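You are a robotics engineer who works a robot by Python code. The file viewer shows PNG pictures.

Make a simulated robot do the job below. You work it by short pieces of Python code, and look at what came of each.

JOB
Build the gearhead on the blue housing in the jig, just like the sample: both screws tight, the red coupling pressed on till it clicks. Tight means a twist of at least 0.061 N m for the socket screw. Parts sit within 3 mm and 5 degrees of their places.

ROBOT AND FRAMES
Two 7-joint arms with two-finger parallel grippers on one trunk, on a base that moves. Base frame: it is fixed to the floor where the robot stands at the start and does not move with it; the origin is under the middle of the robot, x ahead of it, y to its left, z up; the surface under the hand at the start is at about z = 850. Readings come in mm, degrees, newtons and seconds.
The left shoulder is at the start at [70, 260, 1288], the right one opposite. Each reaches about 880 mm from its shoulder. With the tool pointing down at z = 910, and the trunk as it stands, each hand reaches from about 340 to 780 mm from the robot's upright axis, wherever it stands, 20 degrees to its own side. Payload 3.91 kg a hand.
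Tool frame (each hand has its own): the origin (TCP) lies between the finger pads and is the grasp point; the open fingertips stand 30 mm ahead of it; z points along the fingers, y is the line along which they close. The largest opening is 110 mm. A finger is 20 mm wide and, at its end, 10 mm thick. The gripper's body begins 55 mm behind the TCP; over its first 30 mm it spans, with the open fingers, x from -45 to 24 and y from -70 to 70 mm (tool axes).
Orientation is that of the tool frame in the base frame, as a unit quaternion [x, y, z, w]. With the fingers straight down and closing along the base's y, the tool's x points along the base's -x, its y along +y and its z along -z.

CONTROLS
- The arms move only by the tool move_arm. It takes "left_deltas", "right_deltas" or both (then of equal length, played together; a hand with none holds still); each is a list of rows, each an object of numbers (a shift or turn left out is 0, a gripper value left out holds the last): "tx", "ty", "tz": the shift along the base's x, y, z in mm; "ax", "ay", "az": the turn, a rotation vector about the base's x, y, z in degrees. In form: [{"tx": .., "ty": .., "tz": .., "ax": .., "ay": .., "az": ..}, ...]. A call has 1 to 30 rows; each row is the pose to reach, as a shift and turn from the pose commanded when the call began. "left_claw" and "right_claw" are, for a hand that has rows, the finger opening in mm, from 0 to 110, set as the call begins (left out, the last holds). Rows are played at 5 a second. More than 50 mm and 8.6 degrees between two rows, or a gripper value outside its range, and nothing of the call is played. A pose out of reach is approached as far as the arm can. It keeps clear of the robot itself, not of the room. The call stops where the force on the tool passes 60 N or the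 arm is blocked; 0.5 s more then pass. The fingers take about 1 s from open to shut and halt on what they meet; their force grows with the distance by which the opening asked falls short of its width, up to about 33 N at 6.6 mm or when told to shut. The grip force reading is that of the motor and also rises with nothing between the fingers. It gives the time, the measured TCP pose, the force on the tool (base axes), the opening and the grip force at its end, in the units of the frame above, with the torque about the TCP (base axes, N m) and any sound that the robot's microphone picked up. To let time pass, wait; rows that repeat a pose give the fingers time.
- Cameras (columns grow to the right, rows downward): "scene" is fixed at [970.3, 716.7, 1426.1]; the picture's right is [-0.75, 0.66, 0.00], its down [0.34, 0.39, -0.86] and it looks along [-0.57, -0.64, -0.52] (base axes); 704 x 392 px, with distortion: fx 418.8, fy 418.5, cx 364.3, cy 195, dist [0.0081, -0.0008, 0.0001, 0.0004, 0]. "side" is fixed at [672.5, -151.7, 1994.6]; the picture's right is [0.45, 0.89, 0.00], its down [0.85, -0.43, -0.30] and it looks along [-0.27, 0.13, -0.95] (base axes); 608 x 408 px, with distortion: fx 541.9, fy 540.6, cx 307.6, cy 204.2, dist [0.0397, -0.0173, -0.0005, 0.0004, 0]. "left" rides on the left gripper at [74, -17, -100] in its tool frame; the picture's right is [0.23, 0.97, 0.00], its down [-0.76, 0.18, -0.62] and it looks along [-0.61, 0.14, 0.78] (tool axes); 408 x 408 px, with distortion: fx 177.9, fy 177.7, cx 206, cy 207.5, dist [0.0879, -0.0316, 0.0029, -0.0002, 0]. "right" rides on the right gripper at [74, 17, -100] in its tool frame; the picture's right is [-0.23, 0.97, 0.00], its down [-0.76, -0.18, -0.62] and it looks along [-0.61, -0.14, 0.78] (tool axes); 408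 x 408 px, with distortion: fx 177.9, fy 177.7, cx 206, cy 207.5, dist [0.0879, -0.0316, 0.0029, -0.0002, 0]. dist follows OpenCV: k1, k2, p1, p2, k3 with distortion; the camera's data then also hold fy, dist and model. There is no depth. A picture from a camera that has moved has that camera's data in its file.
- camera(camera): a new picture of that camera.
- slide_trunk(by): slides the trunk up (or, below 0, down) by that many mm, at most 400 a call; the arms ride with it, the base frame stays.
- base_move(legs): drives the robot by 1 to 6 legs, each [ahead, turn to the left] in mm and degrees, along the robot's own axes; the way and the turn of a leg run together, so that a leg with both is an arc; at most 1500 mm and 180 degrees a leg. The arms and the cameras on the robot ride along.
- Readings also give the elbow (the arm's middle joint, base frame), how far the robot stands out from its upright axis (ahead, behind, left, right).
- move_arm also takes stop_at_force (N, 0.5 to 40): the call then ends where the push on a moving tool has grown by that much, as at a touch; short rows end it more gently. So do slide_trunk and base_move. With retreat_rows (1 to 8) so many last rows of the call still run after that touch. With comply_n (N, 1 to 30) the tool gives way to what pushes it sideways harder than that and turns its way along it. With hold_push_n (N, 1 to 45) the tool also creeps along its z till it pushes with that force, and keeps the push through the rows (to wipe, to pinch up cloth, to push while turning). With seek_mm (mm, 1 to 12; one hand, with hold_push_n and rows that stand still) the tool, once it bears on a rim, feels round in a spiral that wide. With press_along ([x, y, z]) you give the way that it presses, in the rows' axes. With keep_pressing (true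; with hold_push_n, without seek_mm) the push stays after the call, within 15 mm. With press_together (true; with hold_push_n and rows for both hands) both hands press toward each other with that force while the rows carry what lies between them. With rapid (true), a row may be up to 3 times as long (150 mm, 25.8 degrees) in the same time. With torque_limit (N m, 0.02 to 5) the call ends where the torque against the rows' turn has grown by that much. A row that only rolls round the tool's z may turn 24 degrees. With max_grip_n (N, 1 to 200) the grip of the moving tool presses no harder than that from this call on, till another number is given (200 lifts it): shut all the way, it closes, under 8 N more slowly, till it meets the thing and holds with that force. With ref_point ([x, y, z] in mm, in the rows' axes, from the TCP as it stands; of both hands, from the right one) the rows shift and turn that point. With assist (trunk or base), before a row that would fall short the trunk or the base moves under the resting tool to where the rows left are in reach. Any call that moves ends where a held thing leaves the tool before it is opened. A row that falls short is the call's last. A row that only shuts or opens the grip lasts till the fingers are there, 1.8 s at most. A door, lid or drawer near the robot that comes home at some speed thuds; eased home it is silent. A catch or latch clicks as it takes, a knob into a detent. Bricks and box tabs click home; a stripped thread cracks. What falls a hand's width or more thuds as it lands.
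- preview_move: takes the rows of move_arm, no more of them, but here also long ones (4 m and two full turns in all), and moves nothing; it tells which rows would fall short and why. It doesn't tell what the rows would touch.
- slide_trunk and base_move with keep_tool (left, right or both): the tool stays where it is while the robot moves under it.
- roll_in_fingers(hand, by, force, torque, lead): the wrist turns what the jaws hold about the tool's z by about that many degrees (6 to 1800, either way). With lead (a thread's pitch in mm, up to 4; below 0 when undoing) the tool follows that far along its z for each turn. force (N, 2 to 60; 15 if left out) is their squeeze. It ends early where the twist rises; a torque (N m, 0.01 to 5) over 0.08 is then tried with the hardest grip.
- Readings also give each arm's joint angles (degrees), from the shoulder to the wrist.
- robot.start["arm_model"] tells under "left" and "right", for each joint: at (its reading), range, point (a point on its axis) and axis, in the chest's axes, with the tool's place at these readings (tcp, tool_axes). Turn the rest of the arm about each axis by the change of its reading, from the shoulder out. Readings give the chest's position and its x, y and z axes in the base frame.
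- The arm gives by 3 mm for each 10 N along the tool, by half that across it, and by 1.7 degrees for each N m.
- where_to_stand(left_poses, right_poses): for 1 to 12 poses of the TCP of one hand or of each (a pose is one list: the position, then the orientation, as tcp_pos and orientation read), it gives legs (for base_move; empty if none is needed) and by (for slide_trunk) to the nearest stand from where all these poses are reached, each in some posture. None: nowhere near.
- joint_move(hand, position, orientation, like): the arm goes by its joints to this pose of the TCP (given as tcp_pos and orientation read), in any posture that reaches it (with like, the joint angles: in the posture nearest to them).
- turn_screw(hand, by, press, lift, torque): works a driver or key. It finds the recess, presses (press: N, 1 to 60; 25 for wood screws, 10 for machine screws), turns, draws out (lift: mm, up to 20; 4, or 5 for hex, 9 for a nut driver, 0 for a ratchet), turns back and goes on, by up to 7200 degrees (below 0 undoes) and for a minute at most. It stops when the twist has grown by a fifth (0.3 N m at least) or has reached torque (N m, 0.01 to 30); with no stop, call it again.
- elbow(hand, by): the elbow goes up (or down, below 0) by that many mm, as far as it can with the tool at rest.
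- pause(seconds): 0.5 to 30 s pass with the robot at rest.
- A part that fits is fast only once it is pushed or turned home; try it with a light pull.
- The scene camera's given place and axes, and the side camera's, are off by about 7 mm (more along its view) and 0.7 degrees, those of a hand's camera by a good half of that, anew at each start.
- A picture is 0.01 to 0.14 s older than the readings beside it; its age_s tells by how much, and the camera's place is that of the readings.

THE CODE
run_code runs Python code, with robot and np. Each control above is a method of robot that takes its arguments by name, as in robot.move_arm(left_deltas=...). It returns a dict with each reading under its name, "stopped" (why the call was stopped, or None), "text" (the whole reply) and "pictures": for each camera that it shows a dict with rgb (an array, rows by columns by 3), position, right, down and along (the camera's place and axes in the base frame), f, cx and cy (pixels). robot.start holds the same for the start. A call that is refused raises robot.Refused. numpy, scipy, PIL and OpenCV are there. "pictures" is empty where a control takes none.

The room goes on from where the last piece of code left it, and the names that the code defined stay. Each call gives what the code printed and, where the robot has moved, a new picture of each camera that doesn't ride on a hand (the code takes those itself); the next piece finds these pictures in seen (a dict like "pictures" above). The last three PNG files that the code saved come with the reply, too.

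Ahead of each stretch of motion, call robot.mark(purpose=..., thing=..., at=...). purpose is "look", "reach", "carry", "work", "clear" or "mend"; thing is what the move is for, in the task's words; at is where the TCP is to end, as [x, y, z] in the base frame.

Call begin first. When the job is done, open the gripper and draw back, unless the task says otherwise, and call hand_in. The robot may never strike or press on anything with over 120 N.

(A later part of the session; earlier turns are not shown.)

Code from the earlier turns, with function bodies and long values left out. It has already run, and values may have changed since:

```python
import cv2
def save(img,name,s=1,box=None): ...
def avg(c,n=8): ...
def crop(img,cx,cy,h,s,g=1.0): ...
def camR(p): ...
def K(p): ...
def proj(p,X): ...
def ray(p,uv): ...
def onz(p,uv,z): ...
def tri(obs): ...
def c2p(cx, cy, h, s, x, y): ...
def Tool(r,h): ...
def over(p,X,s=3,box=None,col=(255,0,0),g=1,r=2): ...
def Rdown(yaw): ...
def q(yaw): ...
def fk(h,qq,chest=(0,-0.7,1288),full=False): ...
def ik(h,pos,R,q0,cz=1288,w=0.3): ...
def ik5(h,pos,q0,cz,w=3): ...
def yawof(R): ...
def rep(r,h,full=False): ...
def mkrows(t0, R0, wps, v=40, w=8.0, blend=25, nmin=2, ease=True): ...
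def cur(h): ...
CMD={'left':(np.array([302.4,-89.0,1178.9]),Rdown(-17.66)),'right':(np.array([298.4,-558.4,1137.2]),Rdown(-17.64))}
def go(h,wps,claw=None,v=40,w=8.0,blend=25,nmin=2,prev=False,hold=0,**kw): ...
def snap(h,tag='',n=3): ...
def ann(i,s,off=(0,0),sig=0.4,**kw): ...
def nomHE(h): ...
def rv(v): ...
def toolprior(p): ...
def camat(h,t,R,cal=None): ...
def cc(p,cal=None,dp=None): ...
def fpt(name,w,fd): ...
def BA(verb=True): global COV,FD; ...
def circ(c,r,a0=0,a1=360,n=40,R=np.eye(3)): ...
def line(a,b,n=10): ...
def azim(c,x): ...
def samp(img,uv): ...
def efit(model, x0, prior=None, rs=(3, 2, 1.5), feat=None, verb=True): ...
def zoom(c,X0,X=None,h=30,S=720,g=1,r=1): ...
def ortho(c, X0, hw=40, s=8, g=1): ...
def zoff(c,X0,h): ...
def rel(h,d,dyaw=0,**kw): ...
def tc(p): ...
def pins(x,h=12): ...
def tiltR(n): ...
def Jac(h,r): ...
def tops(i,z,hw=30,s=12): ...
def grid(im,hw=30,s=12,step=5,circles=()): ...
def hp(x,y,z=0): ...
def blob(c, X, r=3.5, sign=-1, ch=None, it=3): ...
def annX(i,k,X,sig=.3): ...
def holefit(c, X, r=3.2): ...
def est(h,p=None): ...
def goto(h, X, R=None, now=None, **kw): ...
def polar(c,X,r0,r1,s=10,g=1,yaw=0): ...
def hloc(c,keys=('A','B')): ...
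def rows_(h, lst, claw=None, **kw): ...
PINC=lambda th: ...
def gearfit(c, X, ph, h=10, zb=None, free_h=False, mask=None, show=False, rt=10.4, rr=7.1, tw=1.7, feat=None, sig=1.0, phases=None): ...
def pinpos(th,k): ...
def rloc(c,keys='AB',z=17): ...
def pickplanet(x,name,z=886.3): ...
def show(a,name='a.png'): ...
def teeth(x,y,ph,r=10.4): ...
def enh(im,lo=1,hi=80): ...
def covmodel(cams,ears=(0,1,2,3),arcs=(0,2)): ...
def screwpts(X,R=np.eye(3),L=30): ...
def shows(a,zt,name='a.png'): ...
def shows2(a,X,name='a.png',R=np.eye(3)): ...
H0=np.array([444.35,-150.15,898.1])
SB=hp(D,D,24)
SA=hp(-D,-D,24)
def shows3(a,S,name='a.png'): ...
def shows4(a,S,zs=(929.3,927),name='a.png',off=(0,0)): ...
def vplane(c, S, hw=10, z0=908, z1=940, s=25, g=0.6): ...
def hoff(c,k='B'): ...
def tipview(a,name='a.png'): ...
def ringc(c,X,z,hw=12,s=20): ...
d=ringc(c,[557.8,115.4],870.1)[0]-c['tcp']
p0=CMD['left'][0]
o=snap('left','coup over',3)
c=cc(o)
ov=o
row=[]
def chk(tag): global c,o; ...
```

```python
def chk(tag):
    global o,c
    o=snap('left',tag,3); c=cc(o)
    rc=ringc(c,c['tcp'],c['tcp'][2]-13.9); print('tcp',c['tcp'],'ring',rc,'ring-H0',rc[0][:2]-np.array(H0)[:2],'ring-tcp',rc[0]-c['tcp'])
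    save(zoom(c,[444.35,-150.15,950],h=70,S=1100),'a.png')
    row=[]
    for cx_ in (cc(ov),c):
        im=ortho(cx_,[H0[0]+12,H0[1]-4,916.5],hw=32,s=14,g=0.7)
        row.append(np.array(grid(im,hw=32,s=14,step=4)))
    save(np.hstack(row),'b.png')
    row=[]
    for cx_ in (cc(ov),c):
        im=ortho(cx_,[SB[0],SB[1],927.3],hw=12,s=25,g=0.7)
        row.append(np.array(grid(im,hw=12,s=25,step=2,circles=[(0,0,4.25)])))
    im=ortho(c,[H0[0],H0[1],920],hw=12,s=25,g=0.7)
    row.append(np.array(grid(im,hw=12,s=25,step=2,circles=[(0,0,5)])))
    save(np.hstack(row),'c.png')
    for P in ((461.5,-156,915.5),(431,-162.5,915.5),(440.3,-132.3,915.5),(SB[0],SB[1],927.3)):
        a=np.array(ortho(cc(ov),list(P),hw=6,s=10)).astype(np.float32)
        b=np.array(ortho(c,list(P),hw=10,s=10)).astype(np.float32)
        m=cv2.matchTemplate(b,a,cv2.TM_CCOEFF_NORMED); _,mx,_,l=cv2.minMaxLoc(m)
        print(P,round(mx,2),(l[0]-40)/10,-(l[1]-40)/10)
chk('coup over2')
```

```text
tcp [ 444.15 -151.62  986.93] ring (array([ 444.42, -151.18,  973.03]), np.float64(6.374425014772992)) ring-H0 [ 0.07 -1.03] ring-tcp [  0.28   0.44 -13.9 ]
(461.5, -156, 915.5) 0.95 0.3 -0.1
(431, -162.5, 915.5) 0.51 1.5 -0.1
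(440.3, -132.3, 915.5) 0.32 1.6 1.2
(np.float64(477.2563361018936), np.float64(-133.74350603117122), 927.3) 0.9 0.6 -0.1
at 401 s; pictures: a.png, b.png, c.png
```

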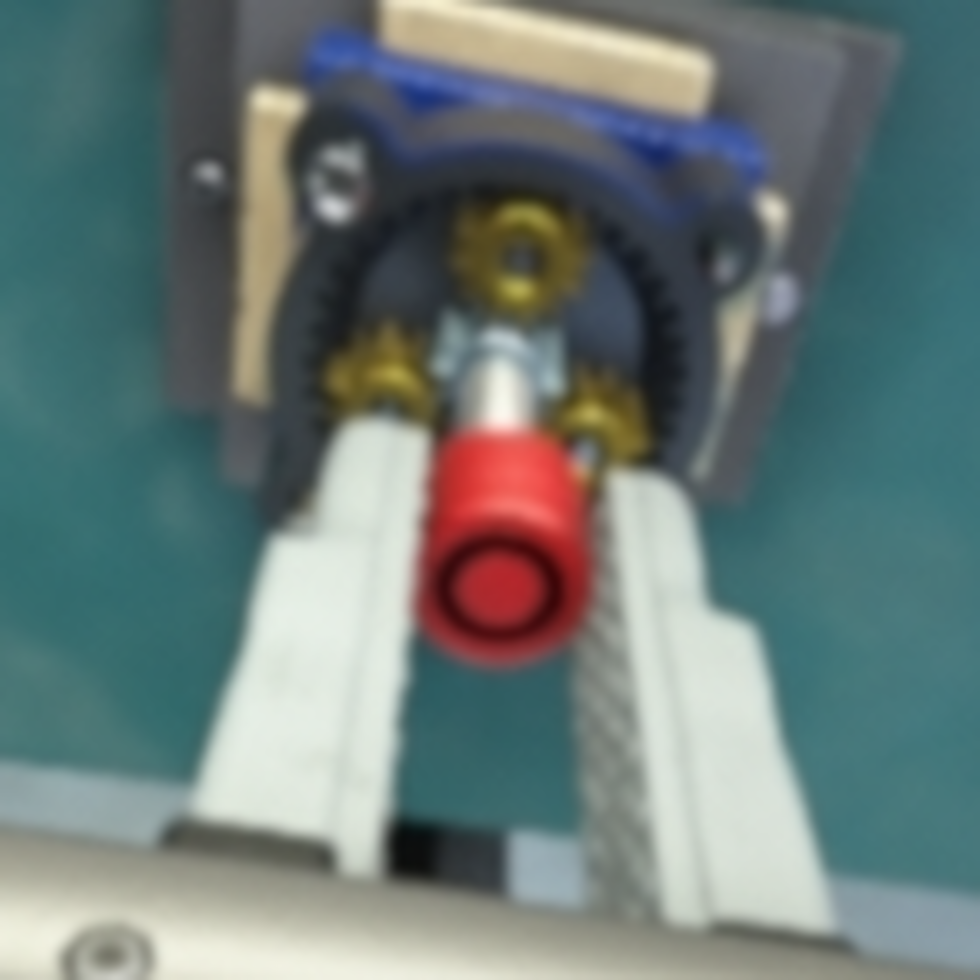

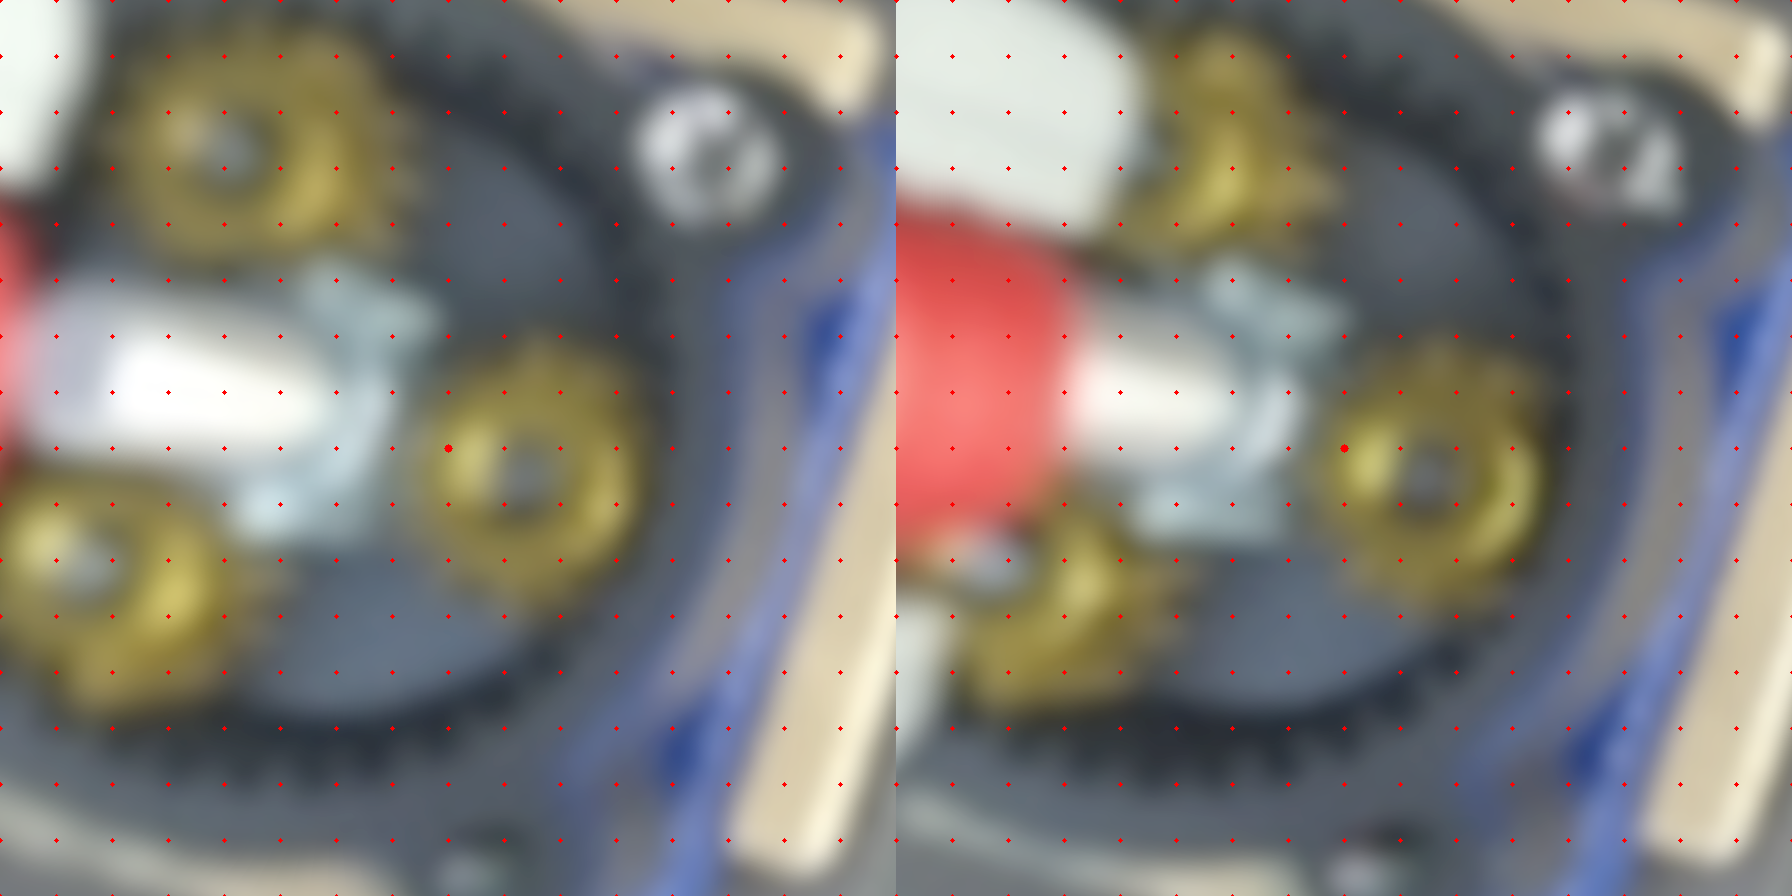

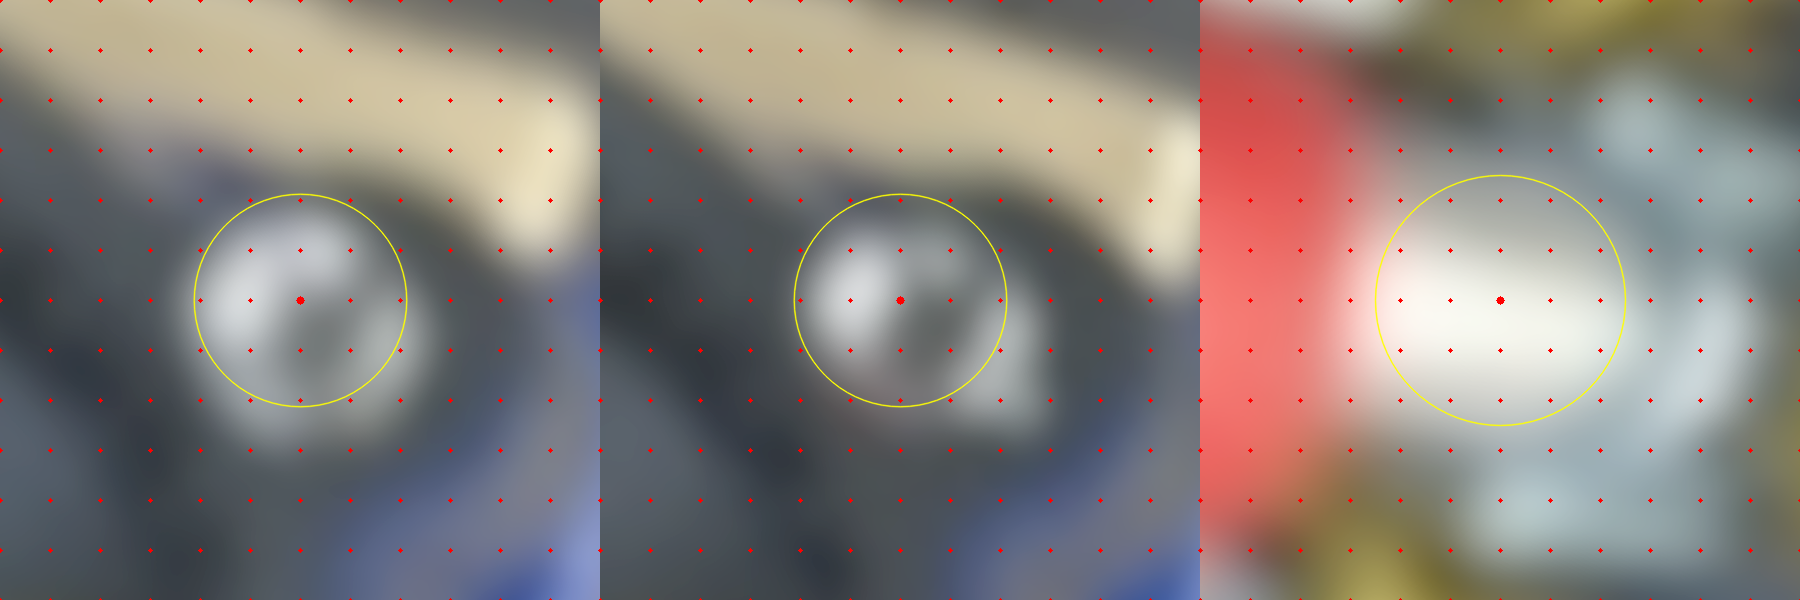

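```python
robot.mark(purpose='carry',thing='red coupling',at=[444.2,-151,974])
r=rows_('left',[(0.1,min(0.6,0.3*k),-1.0*k) for k in range(1,18)],stop_at_force=4)
print(CMD['left'][0])
chk('coup down')
```

```text
left t=403.8 [ 443.6 -150.6  977.5] yaw 159.9 tilt [0.04 0.23] F [-0.3, 0.5, -0.9] T [0.02, -0.04, 0.02] w 20.8 gf 33.0 stop stopped in row 11 (left hand): the force on the tool changed by as much as was asked; the commanded pose now lies on the row's line, as far along as the tool got
    left joints allow a turn about the tool's z of: [190.0, -170.0] | stopped in row 11 (left hand): the force on the tool changed by as much as was asked; the commanded pose now lies on the row's line, as far along as the tool got
    meas-cmd [ 0.  -2.3  0. ]
[ 443.6 -148.3  977.5]
tcp [ 443.39 -150.3   977.24] ring (array([ 443.69, -149.86,  963.34]), np.float64(6.389605429388169)) ring-H0 [-0.66  0.29] ring-tcp [  0.3    0.43 -13.9 ]
(461.5, -156, 915.5) 0.9 0.5 0.3
(431, -162.5, 915.5) 0.21 1.9 -0.1
(440.3, -132.3, 915.5) 0.26 3.5 2.8
(np.float64(477.2563361018936), np.float64(-133.74350603117122), 927.3) 0.87 0.7 0.3
at 404 s; pictures: scene, side, a.png, b.png, c.png
```

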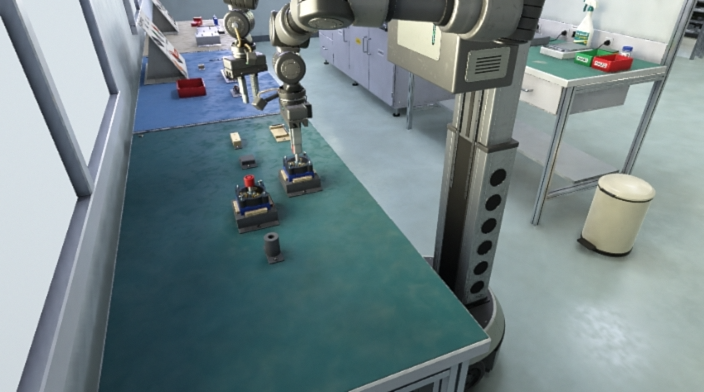

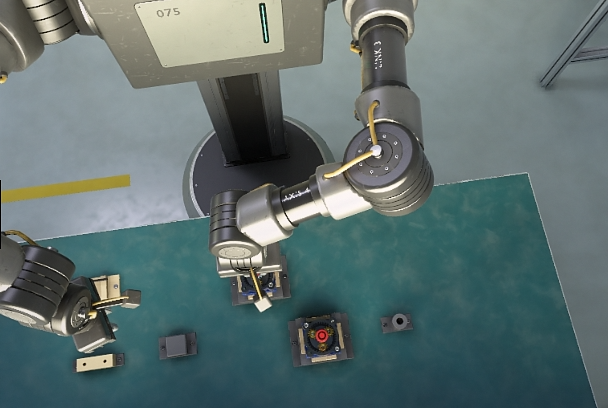

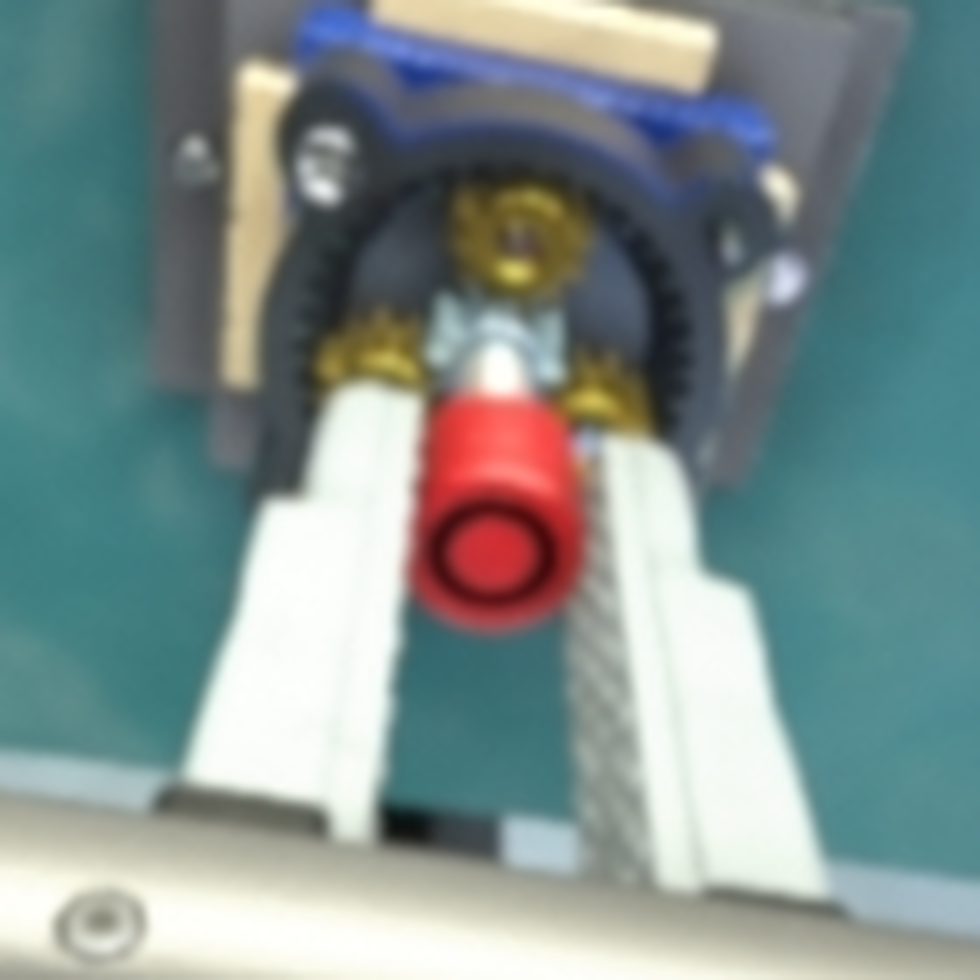

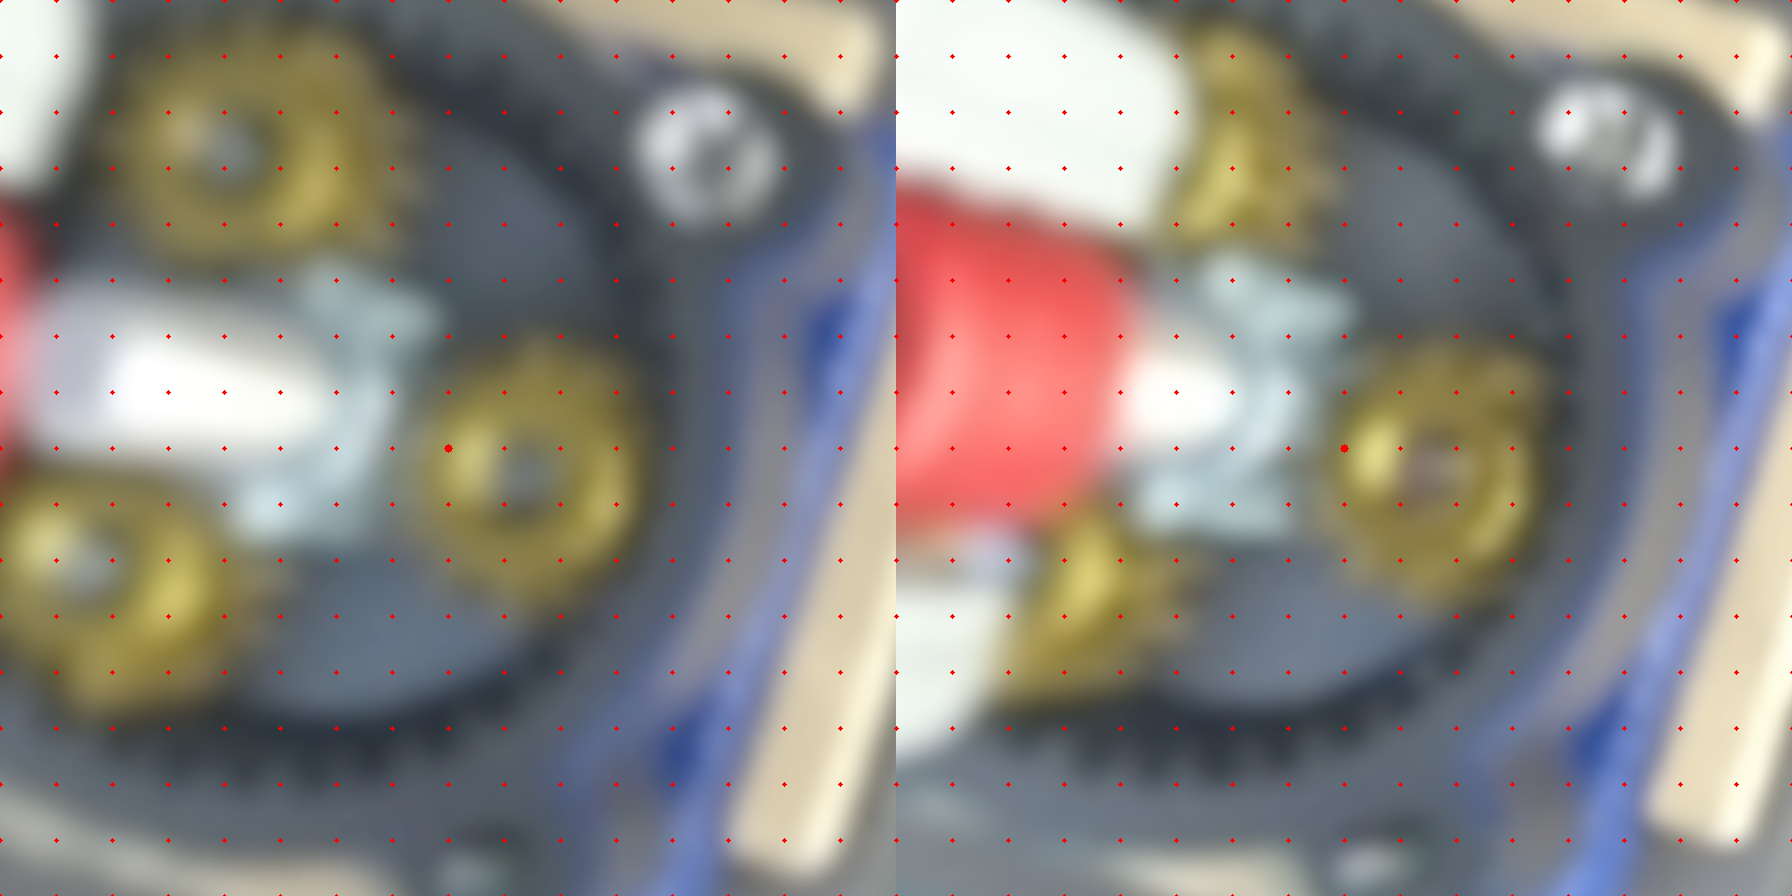

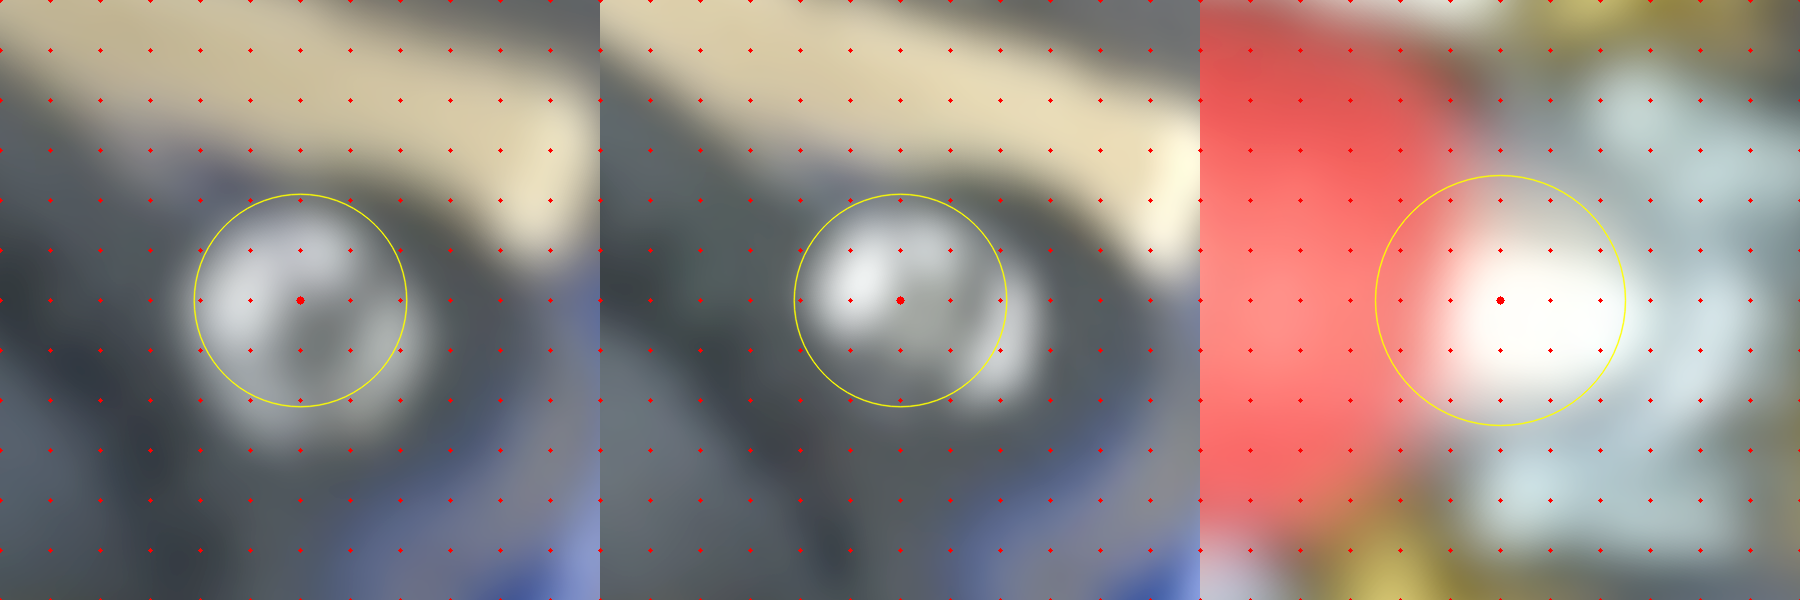

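```python
robot.mark(purpose='work',thing='red coupling',at=[444,-150.5,969.5])
r=rows_('left',[(min(0.5,0.25*k),-min(0.2,0.1*k),-1.0*k) for k in range(1,17)],stop_at_force=35)
print(r['text'][-500:])
print(CMD['left'][0])
chk('coup pressed')
```

```text
left t=407.4 [ 445.  -150.   971.1] yaw 160.0 tilt [ 0.23 -0.04] F [0.9, 1.9, 18.2] T [0.09, -0.04, 0.02] w 20.8 gf 32.8 stop None
    left joints allow a turn about the tool's z of: [190.0, -170.0] | heard: snap
    meas-cmd [ 0.9 -1.5  9.6]
 -0.01, -0.01]
right_grip_width: 22.4
right_gripper_force: 0.1
right_joint angles: [110.7, 32.4, -123.7, 102.6, -65.1, 12.6, -130.0]
right_elbow: [236.4, -537.2, 1393.7]
left joints allow a turn about the tool's z of: [190.0, -170.0]
trunk travel left (down, up): [-801.0, 139.0]
robot x, y, heading: [-1.5, -1.5, -17.5]
stands out: [588.0, 284.0, 323.0, 521.0]
chest position: [-1.0, 1.0, 1290.8]
chest axes: [[0.9532, -0.3025, 0.0017], [0.3025, 0.9532, -0.0003], [-0.0015, 0.0008, 1.0]]
heard: snap
[ 444.1 -148.5  961.5]
tcp [ 443.52 -150.56  970.73] ring (array([ 443.85, -150.18,  956.83]), np.float64(6.3674033590046815)) ring-H0 [-0.5  -0.03] ring-tcp [  0.33   0.38 -13.9 ]
(461.5, -156, 915.5) 0.92 -0.8 -0.1
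(431, -162.5, 915.5) 0.2 -4.0 -4.0
(440.3, -132.3, 915.5) 0.19 0.3 4.0
(np.float64(477.2563361018936), np.float64(-133.74350603117122), 927.3) 0.94 -0.6 0.1
at 407 s; pictures: scene, side, a.png, b.png, c.png
```

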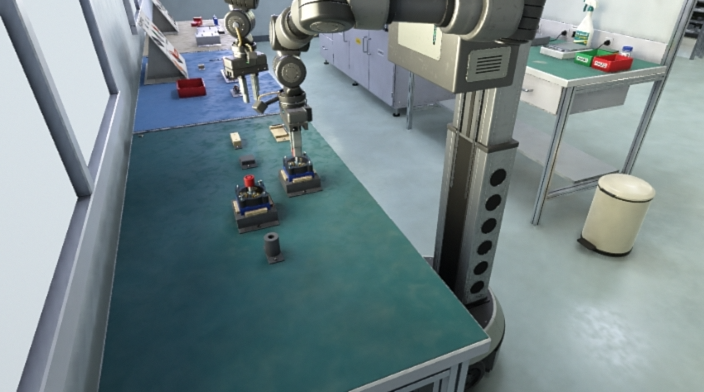

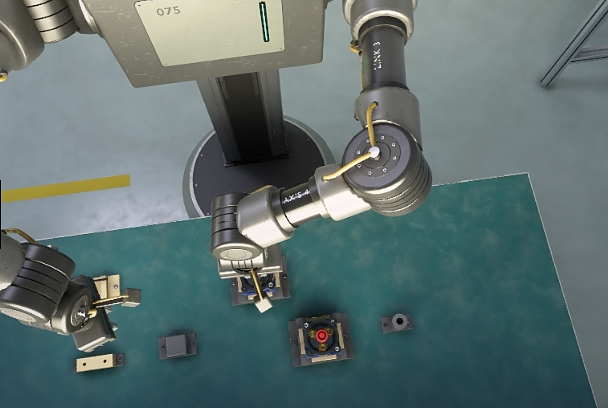

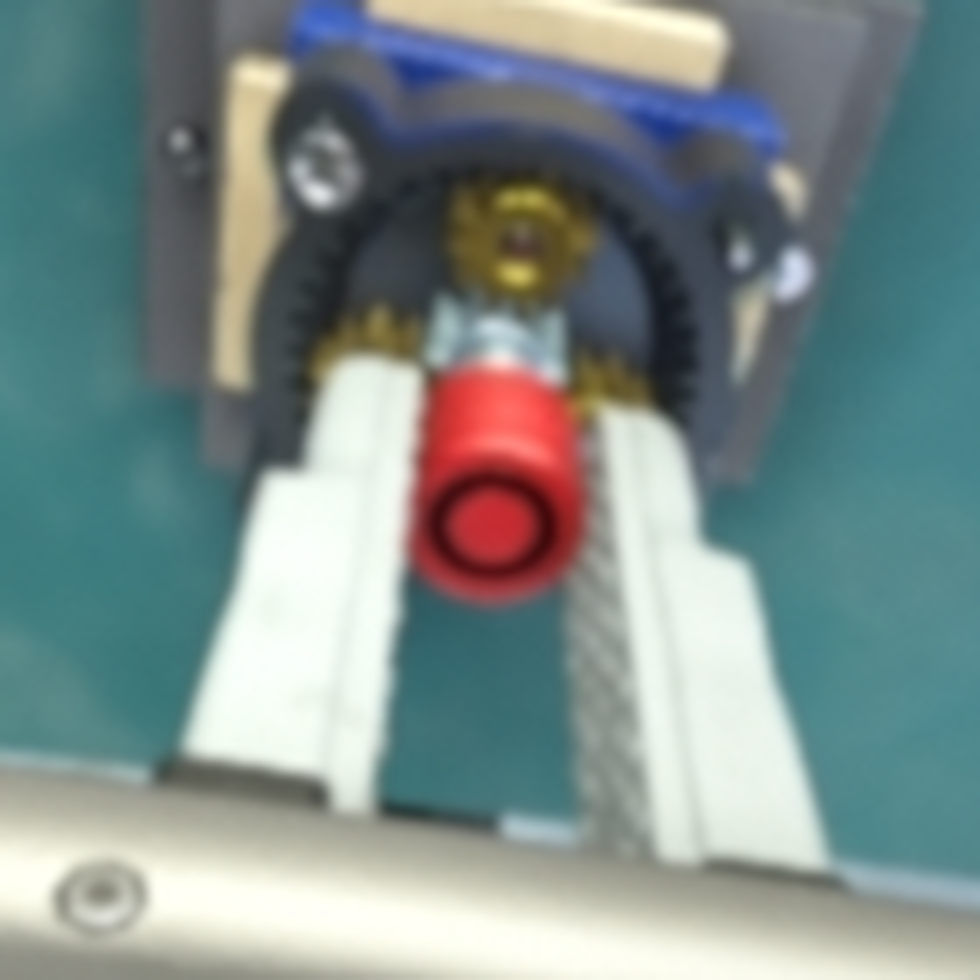

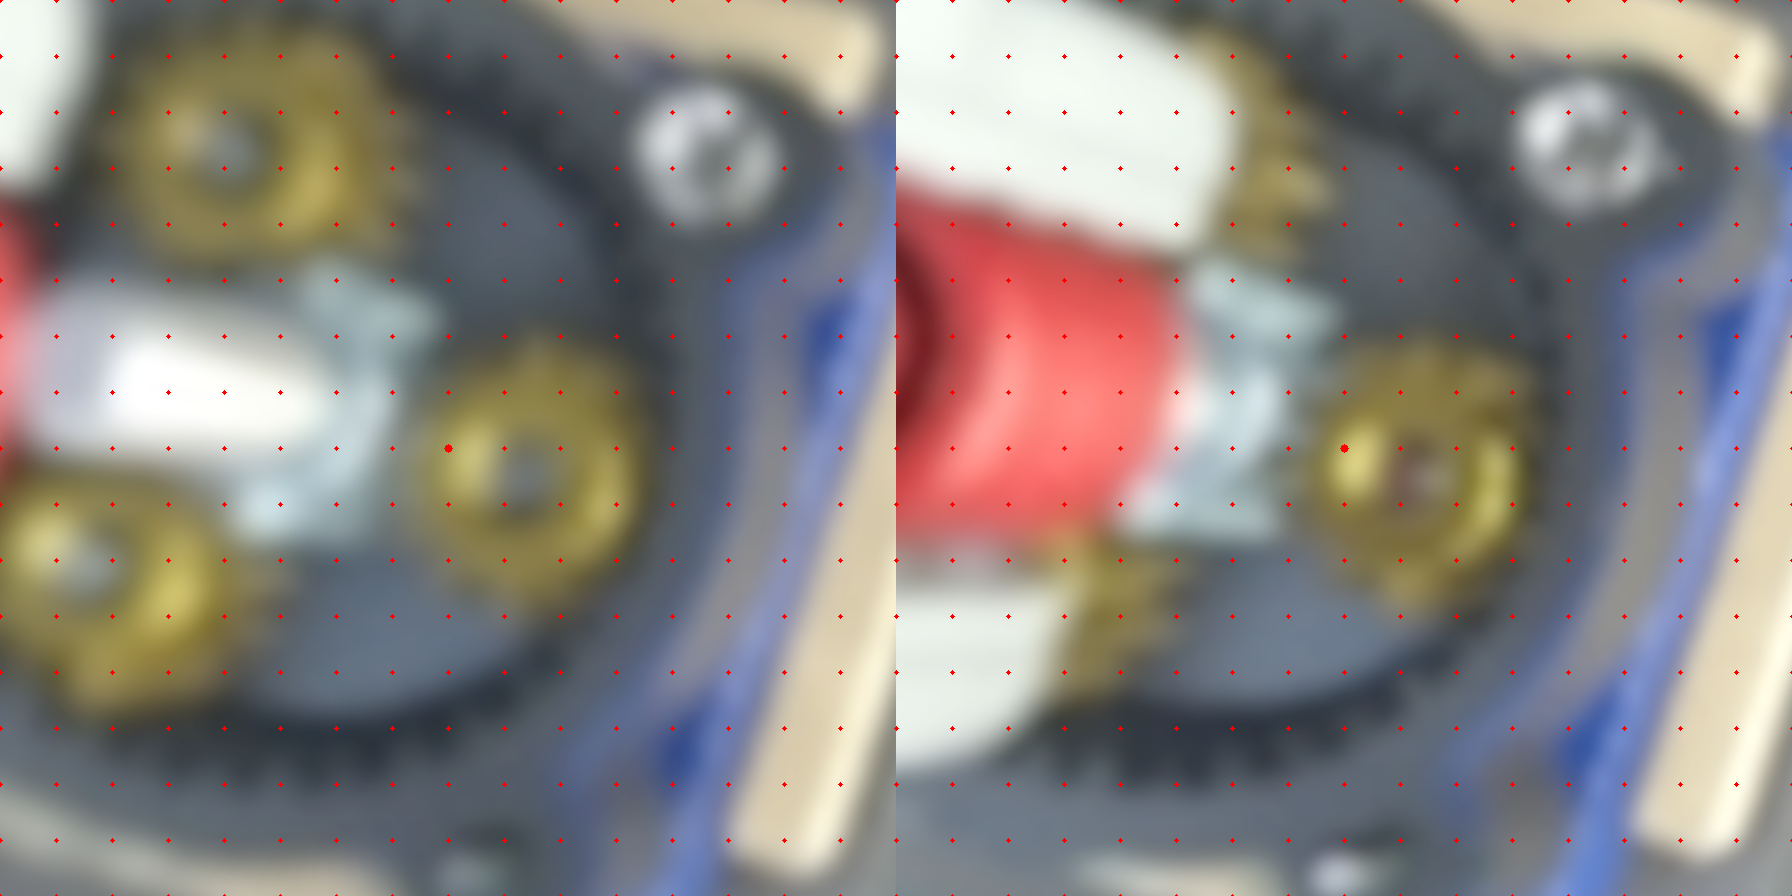

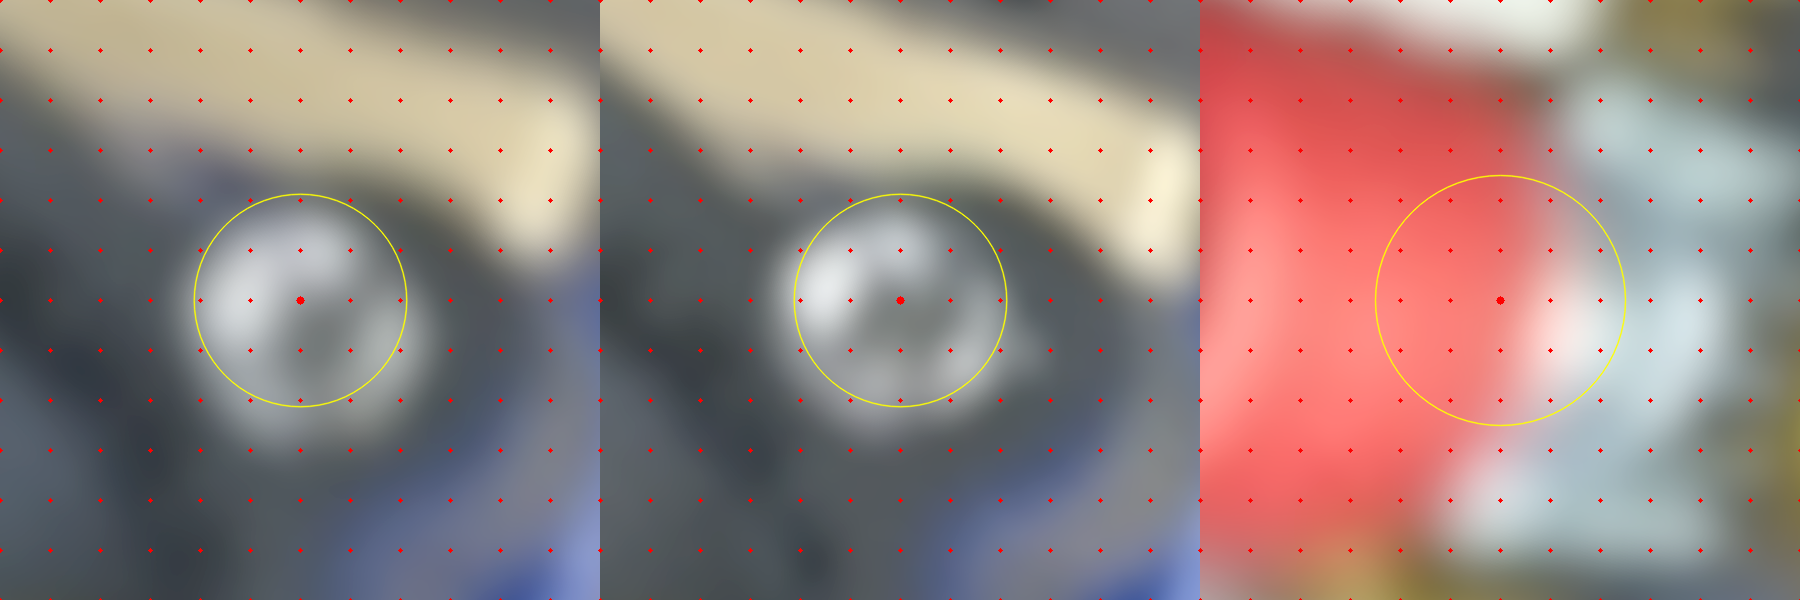

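```python
robot.mark(purpose='work',thing='red coupling',at=[444,-150.5,972])
r=rows_('left',[(0,0,z) for z in (3,6,8.5,10.5,12,13,13,13,13)])
chk('coup pulled')
```

```text
left t=409.3 [ 444.4 -151.8  974.9] yaw 159.9 tilt [0.04 0.23] F [-0.3, -0.2, -6.6] T [0.01, -0.04, 0.03] w 20.8 gf 33.3 stop None
    left_mean force: [-0.08, 0.11, -6.51] | right_mean force: [-0.25, 0.05, -0.27] | left joints allow a turn about the tool's z of: [190.0, -170.0]
    meas-cmd [ 0.3 -3.3  0.4]
tcp [ 443.62 -151.65  974.5 ] ring (array([ 443.87, -151.2 ,  960.6 ]), np.float64(6.397002039060249)) ring-H0 [-0.48 -1.05] ring-tcp [  0.25   0.45 -13.9 ]
(461.5, -156, 915.5) 0.91 -1.2 -0.2
(431, -162.5, 915.5) 0.04 -4.0 -4.0
(440.3, -132.3, 915.5) 0.2 -1.3 4.0
(np.float64(477.2563361018936), np.float64(-133.74350603117122), 927.3) 0.93 -1.0 0.2
at 409 s; pictures: scene, side, a.png, b.png, c.png
```

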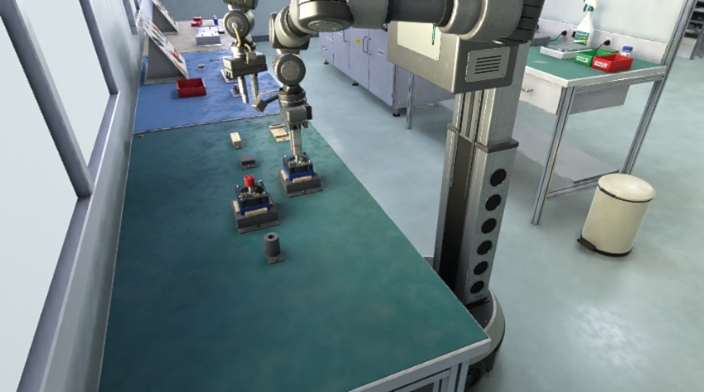

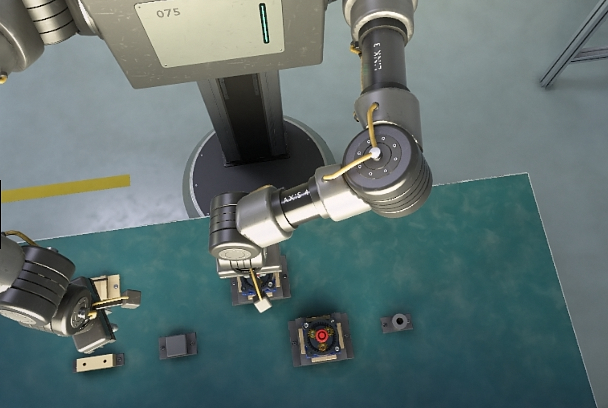

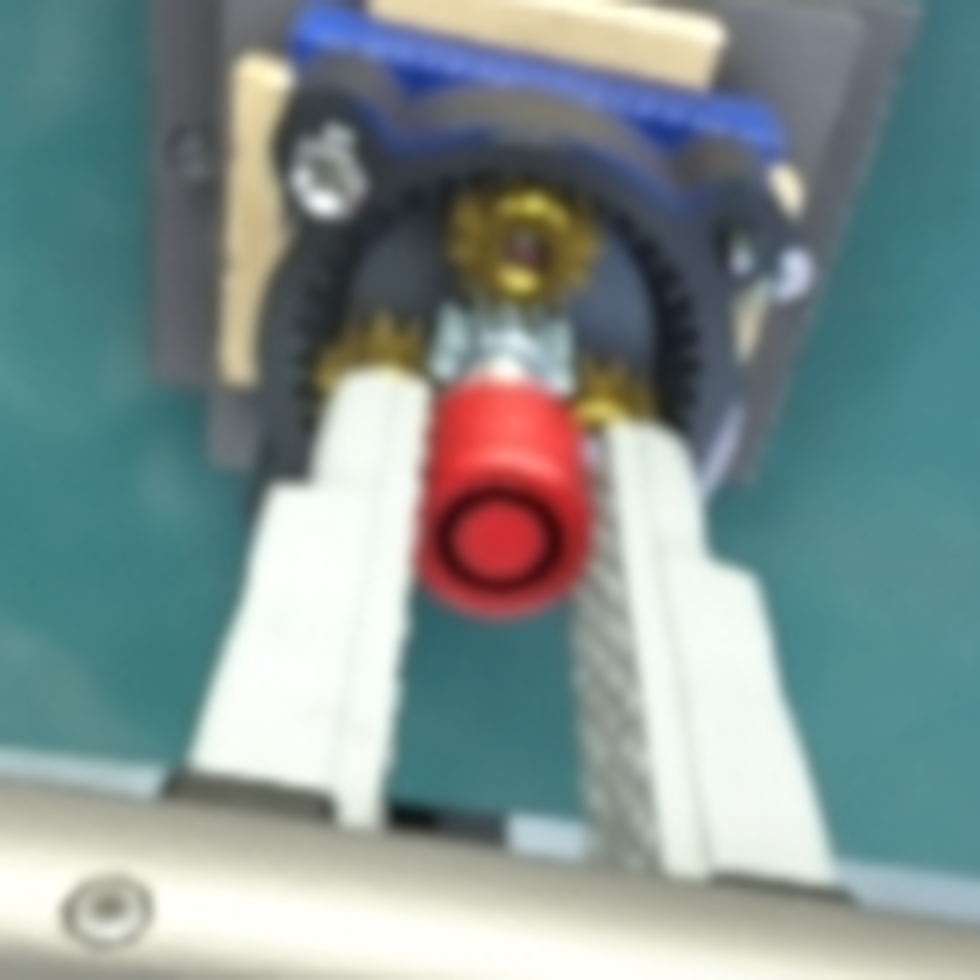

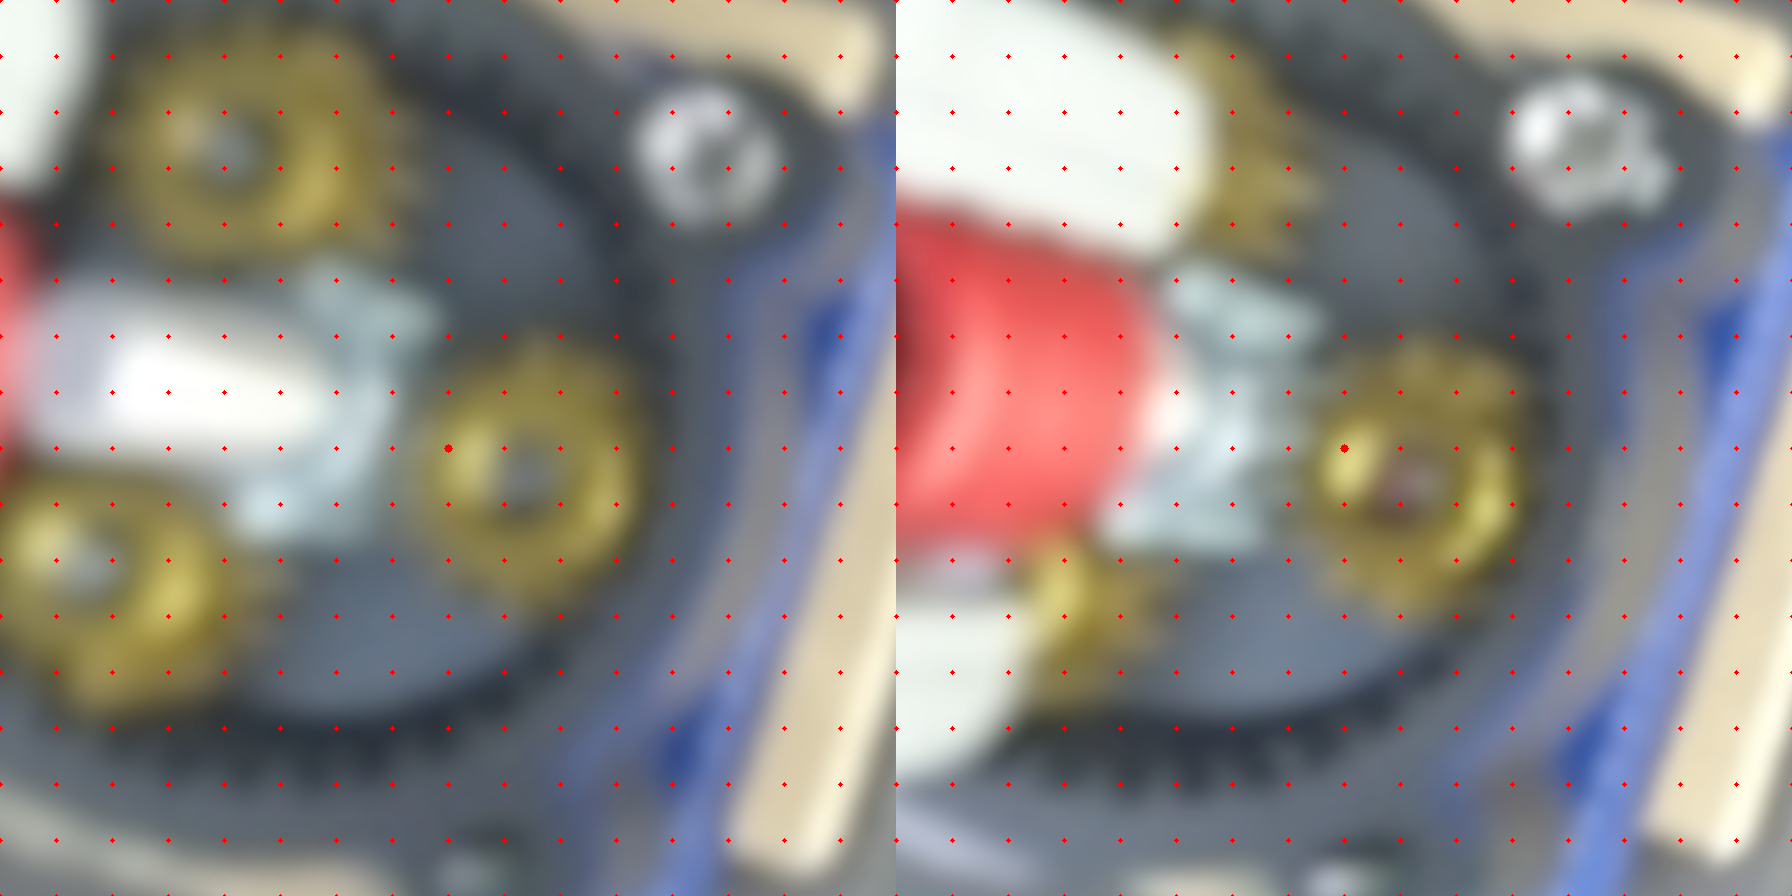

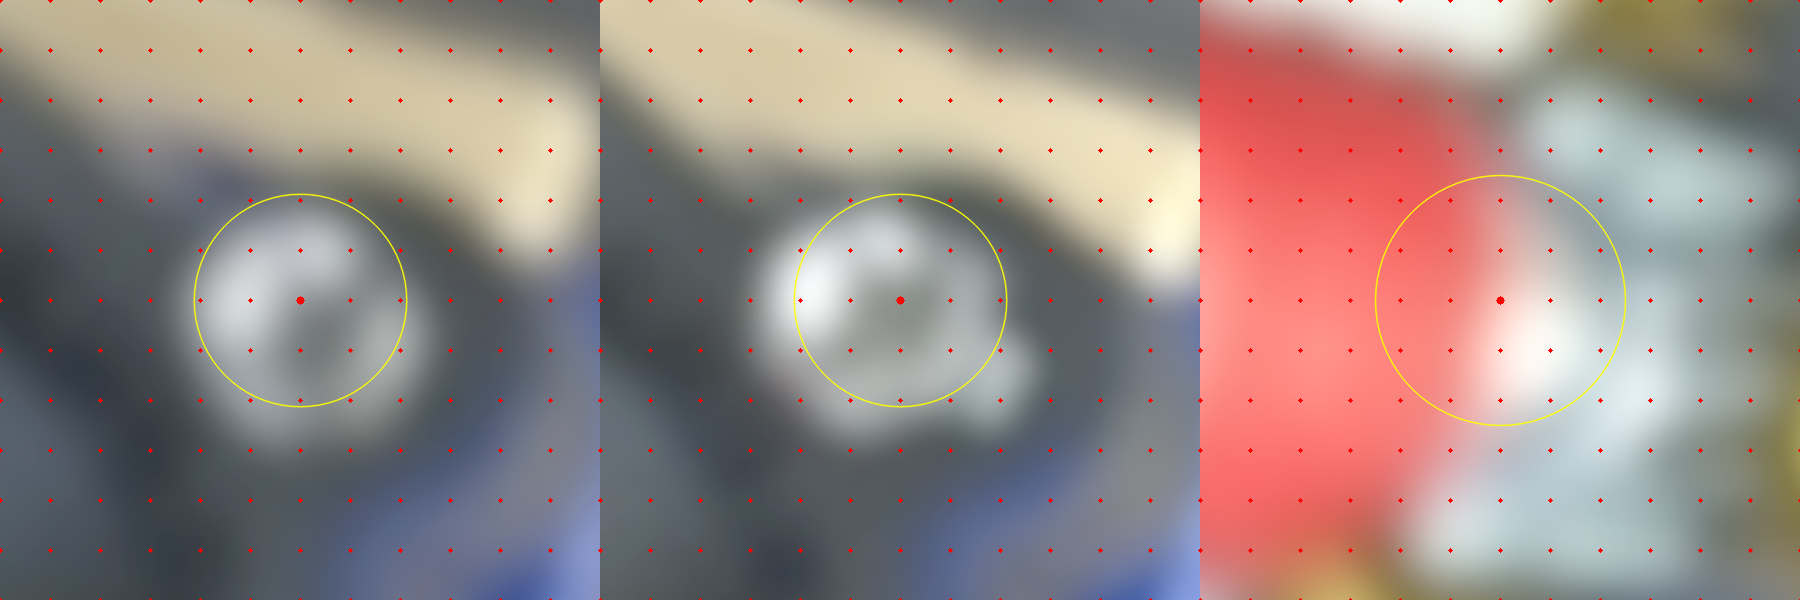

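```python
r=rows_('left',[(0,0.2,-1.5),(0,0.4,-3),(0,0.4,-4.5),(0,0.4,-5.5),(0,0.4,-5.5)])
o1=snap('left','coup reseated',3); print(cc(o1)['tcp'])
robot.mark(purpose='clear',thing='red coupling',at=[444,-150,1030])
if r['left_ft_force'][2]>-2.5:
    r=rel('left',[0,0,0.8],claw=44,nmin=1,hold=1)
    o2=snap('left','coup released',3); c=cc(o2)
    print(c['tcp'],ringc(c,H0,956.3))
    save(zoom(c,[444.35,-150.15,950],h=70,S=1100),'a.png')
```

```text
left t=410.4 [ 445.6 -151.3  970.4] yaw 159.9 tilt [0.04 0.23] F [0.1, 0.0, -0.7] T [0.0, 0.02, -0.01] w 20.8 gf 32.4 stop None
    left joints allow a turn about the tool's z of: [190.0, -170.0]
    meas-cmd [ 1.5 -3.2  1.4]
[ 444.88 -150.97  971.09]
left t=411.6 [ 444.5 -150.9  972.5] yaw 159.9 tilt [0.04 0.23] F [0.2, 1.0, 0.0] T [0.0, 0.01, 0.01] w 43.8 gf 0.1 stop None
    left joints allow a turn about the tool's z of: [190.0, -170.0]
    meas-cmd [ 0.4 -2.8  2.7]
[ 443.94 -150.97  971.58] (array([ 444.14, -150.53,  956.3 ]), np.float64(6.374235134112826))
at 412 s; pictures: scene, side, a.png
```

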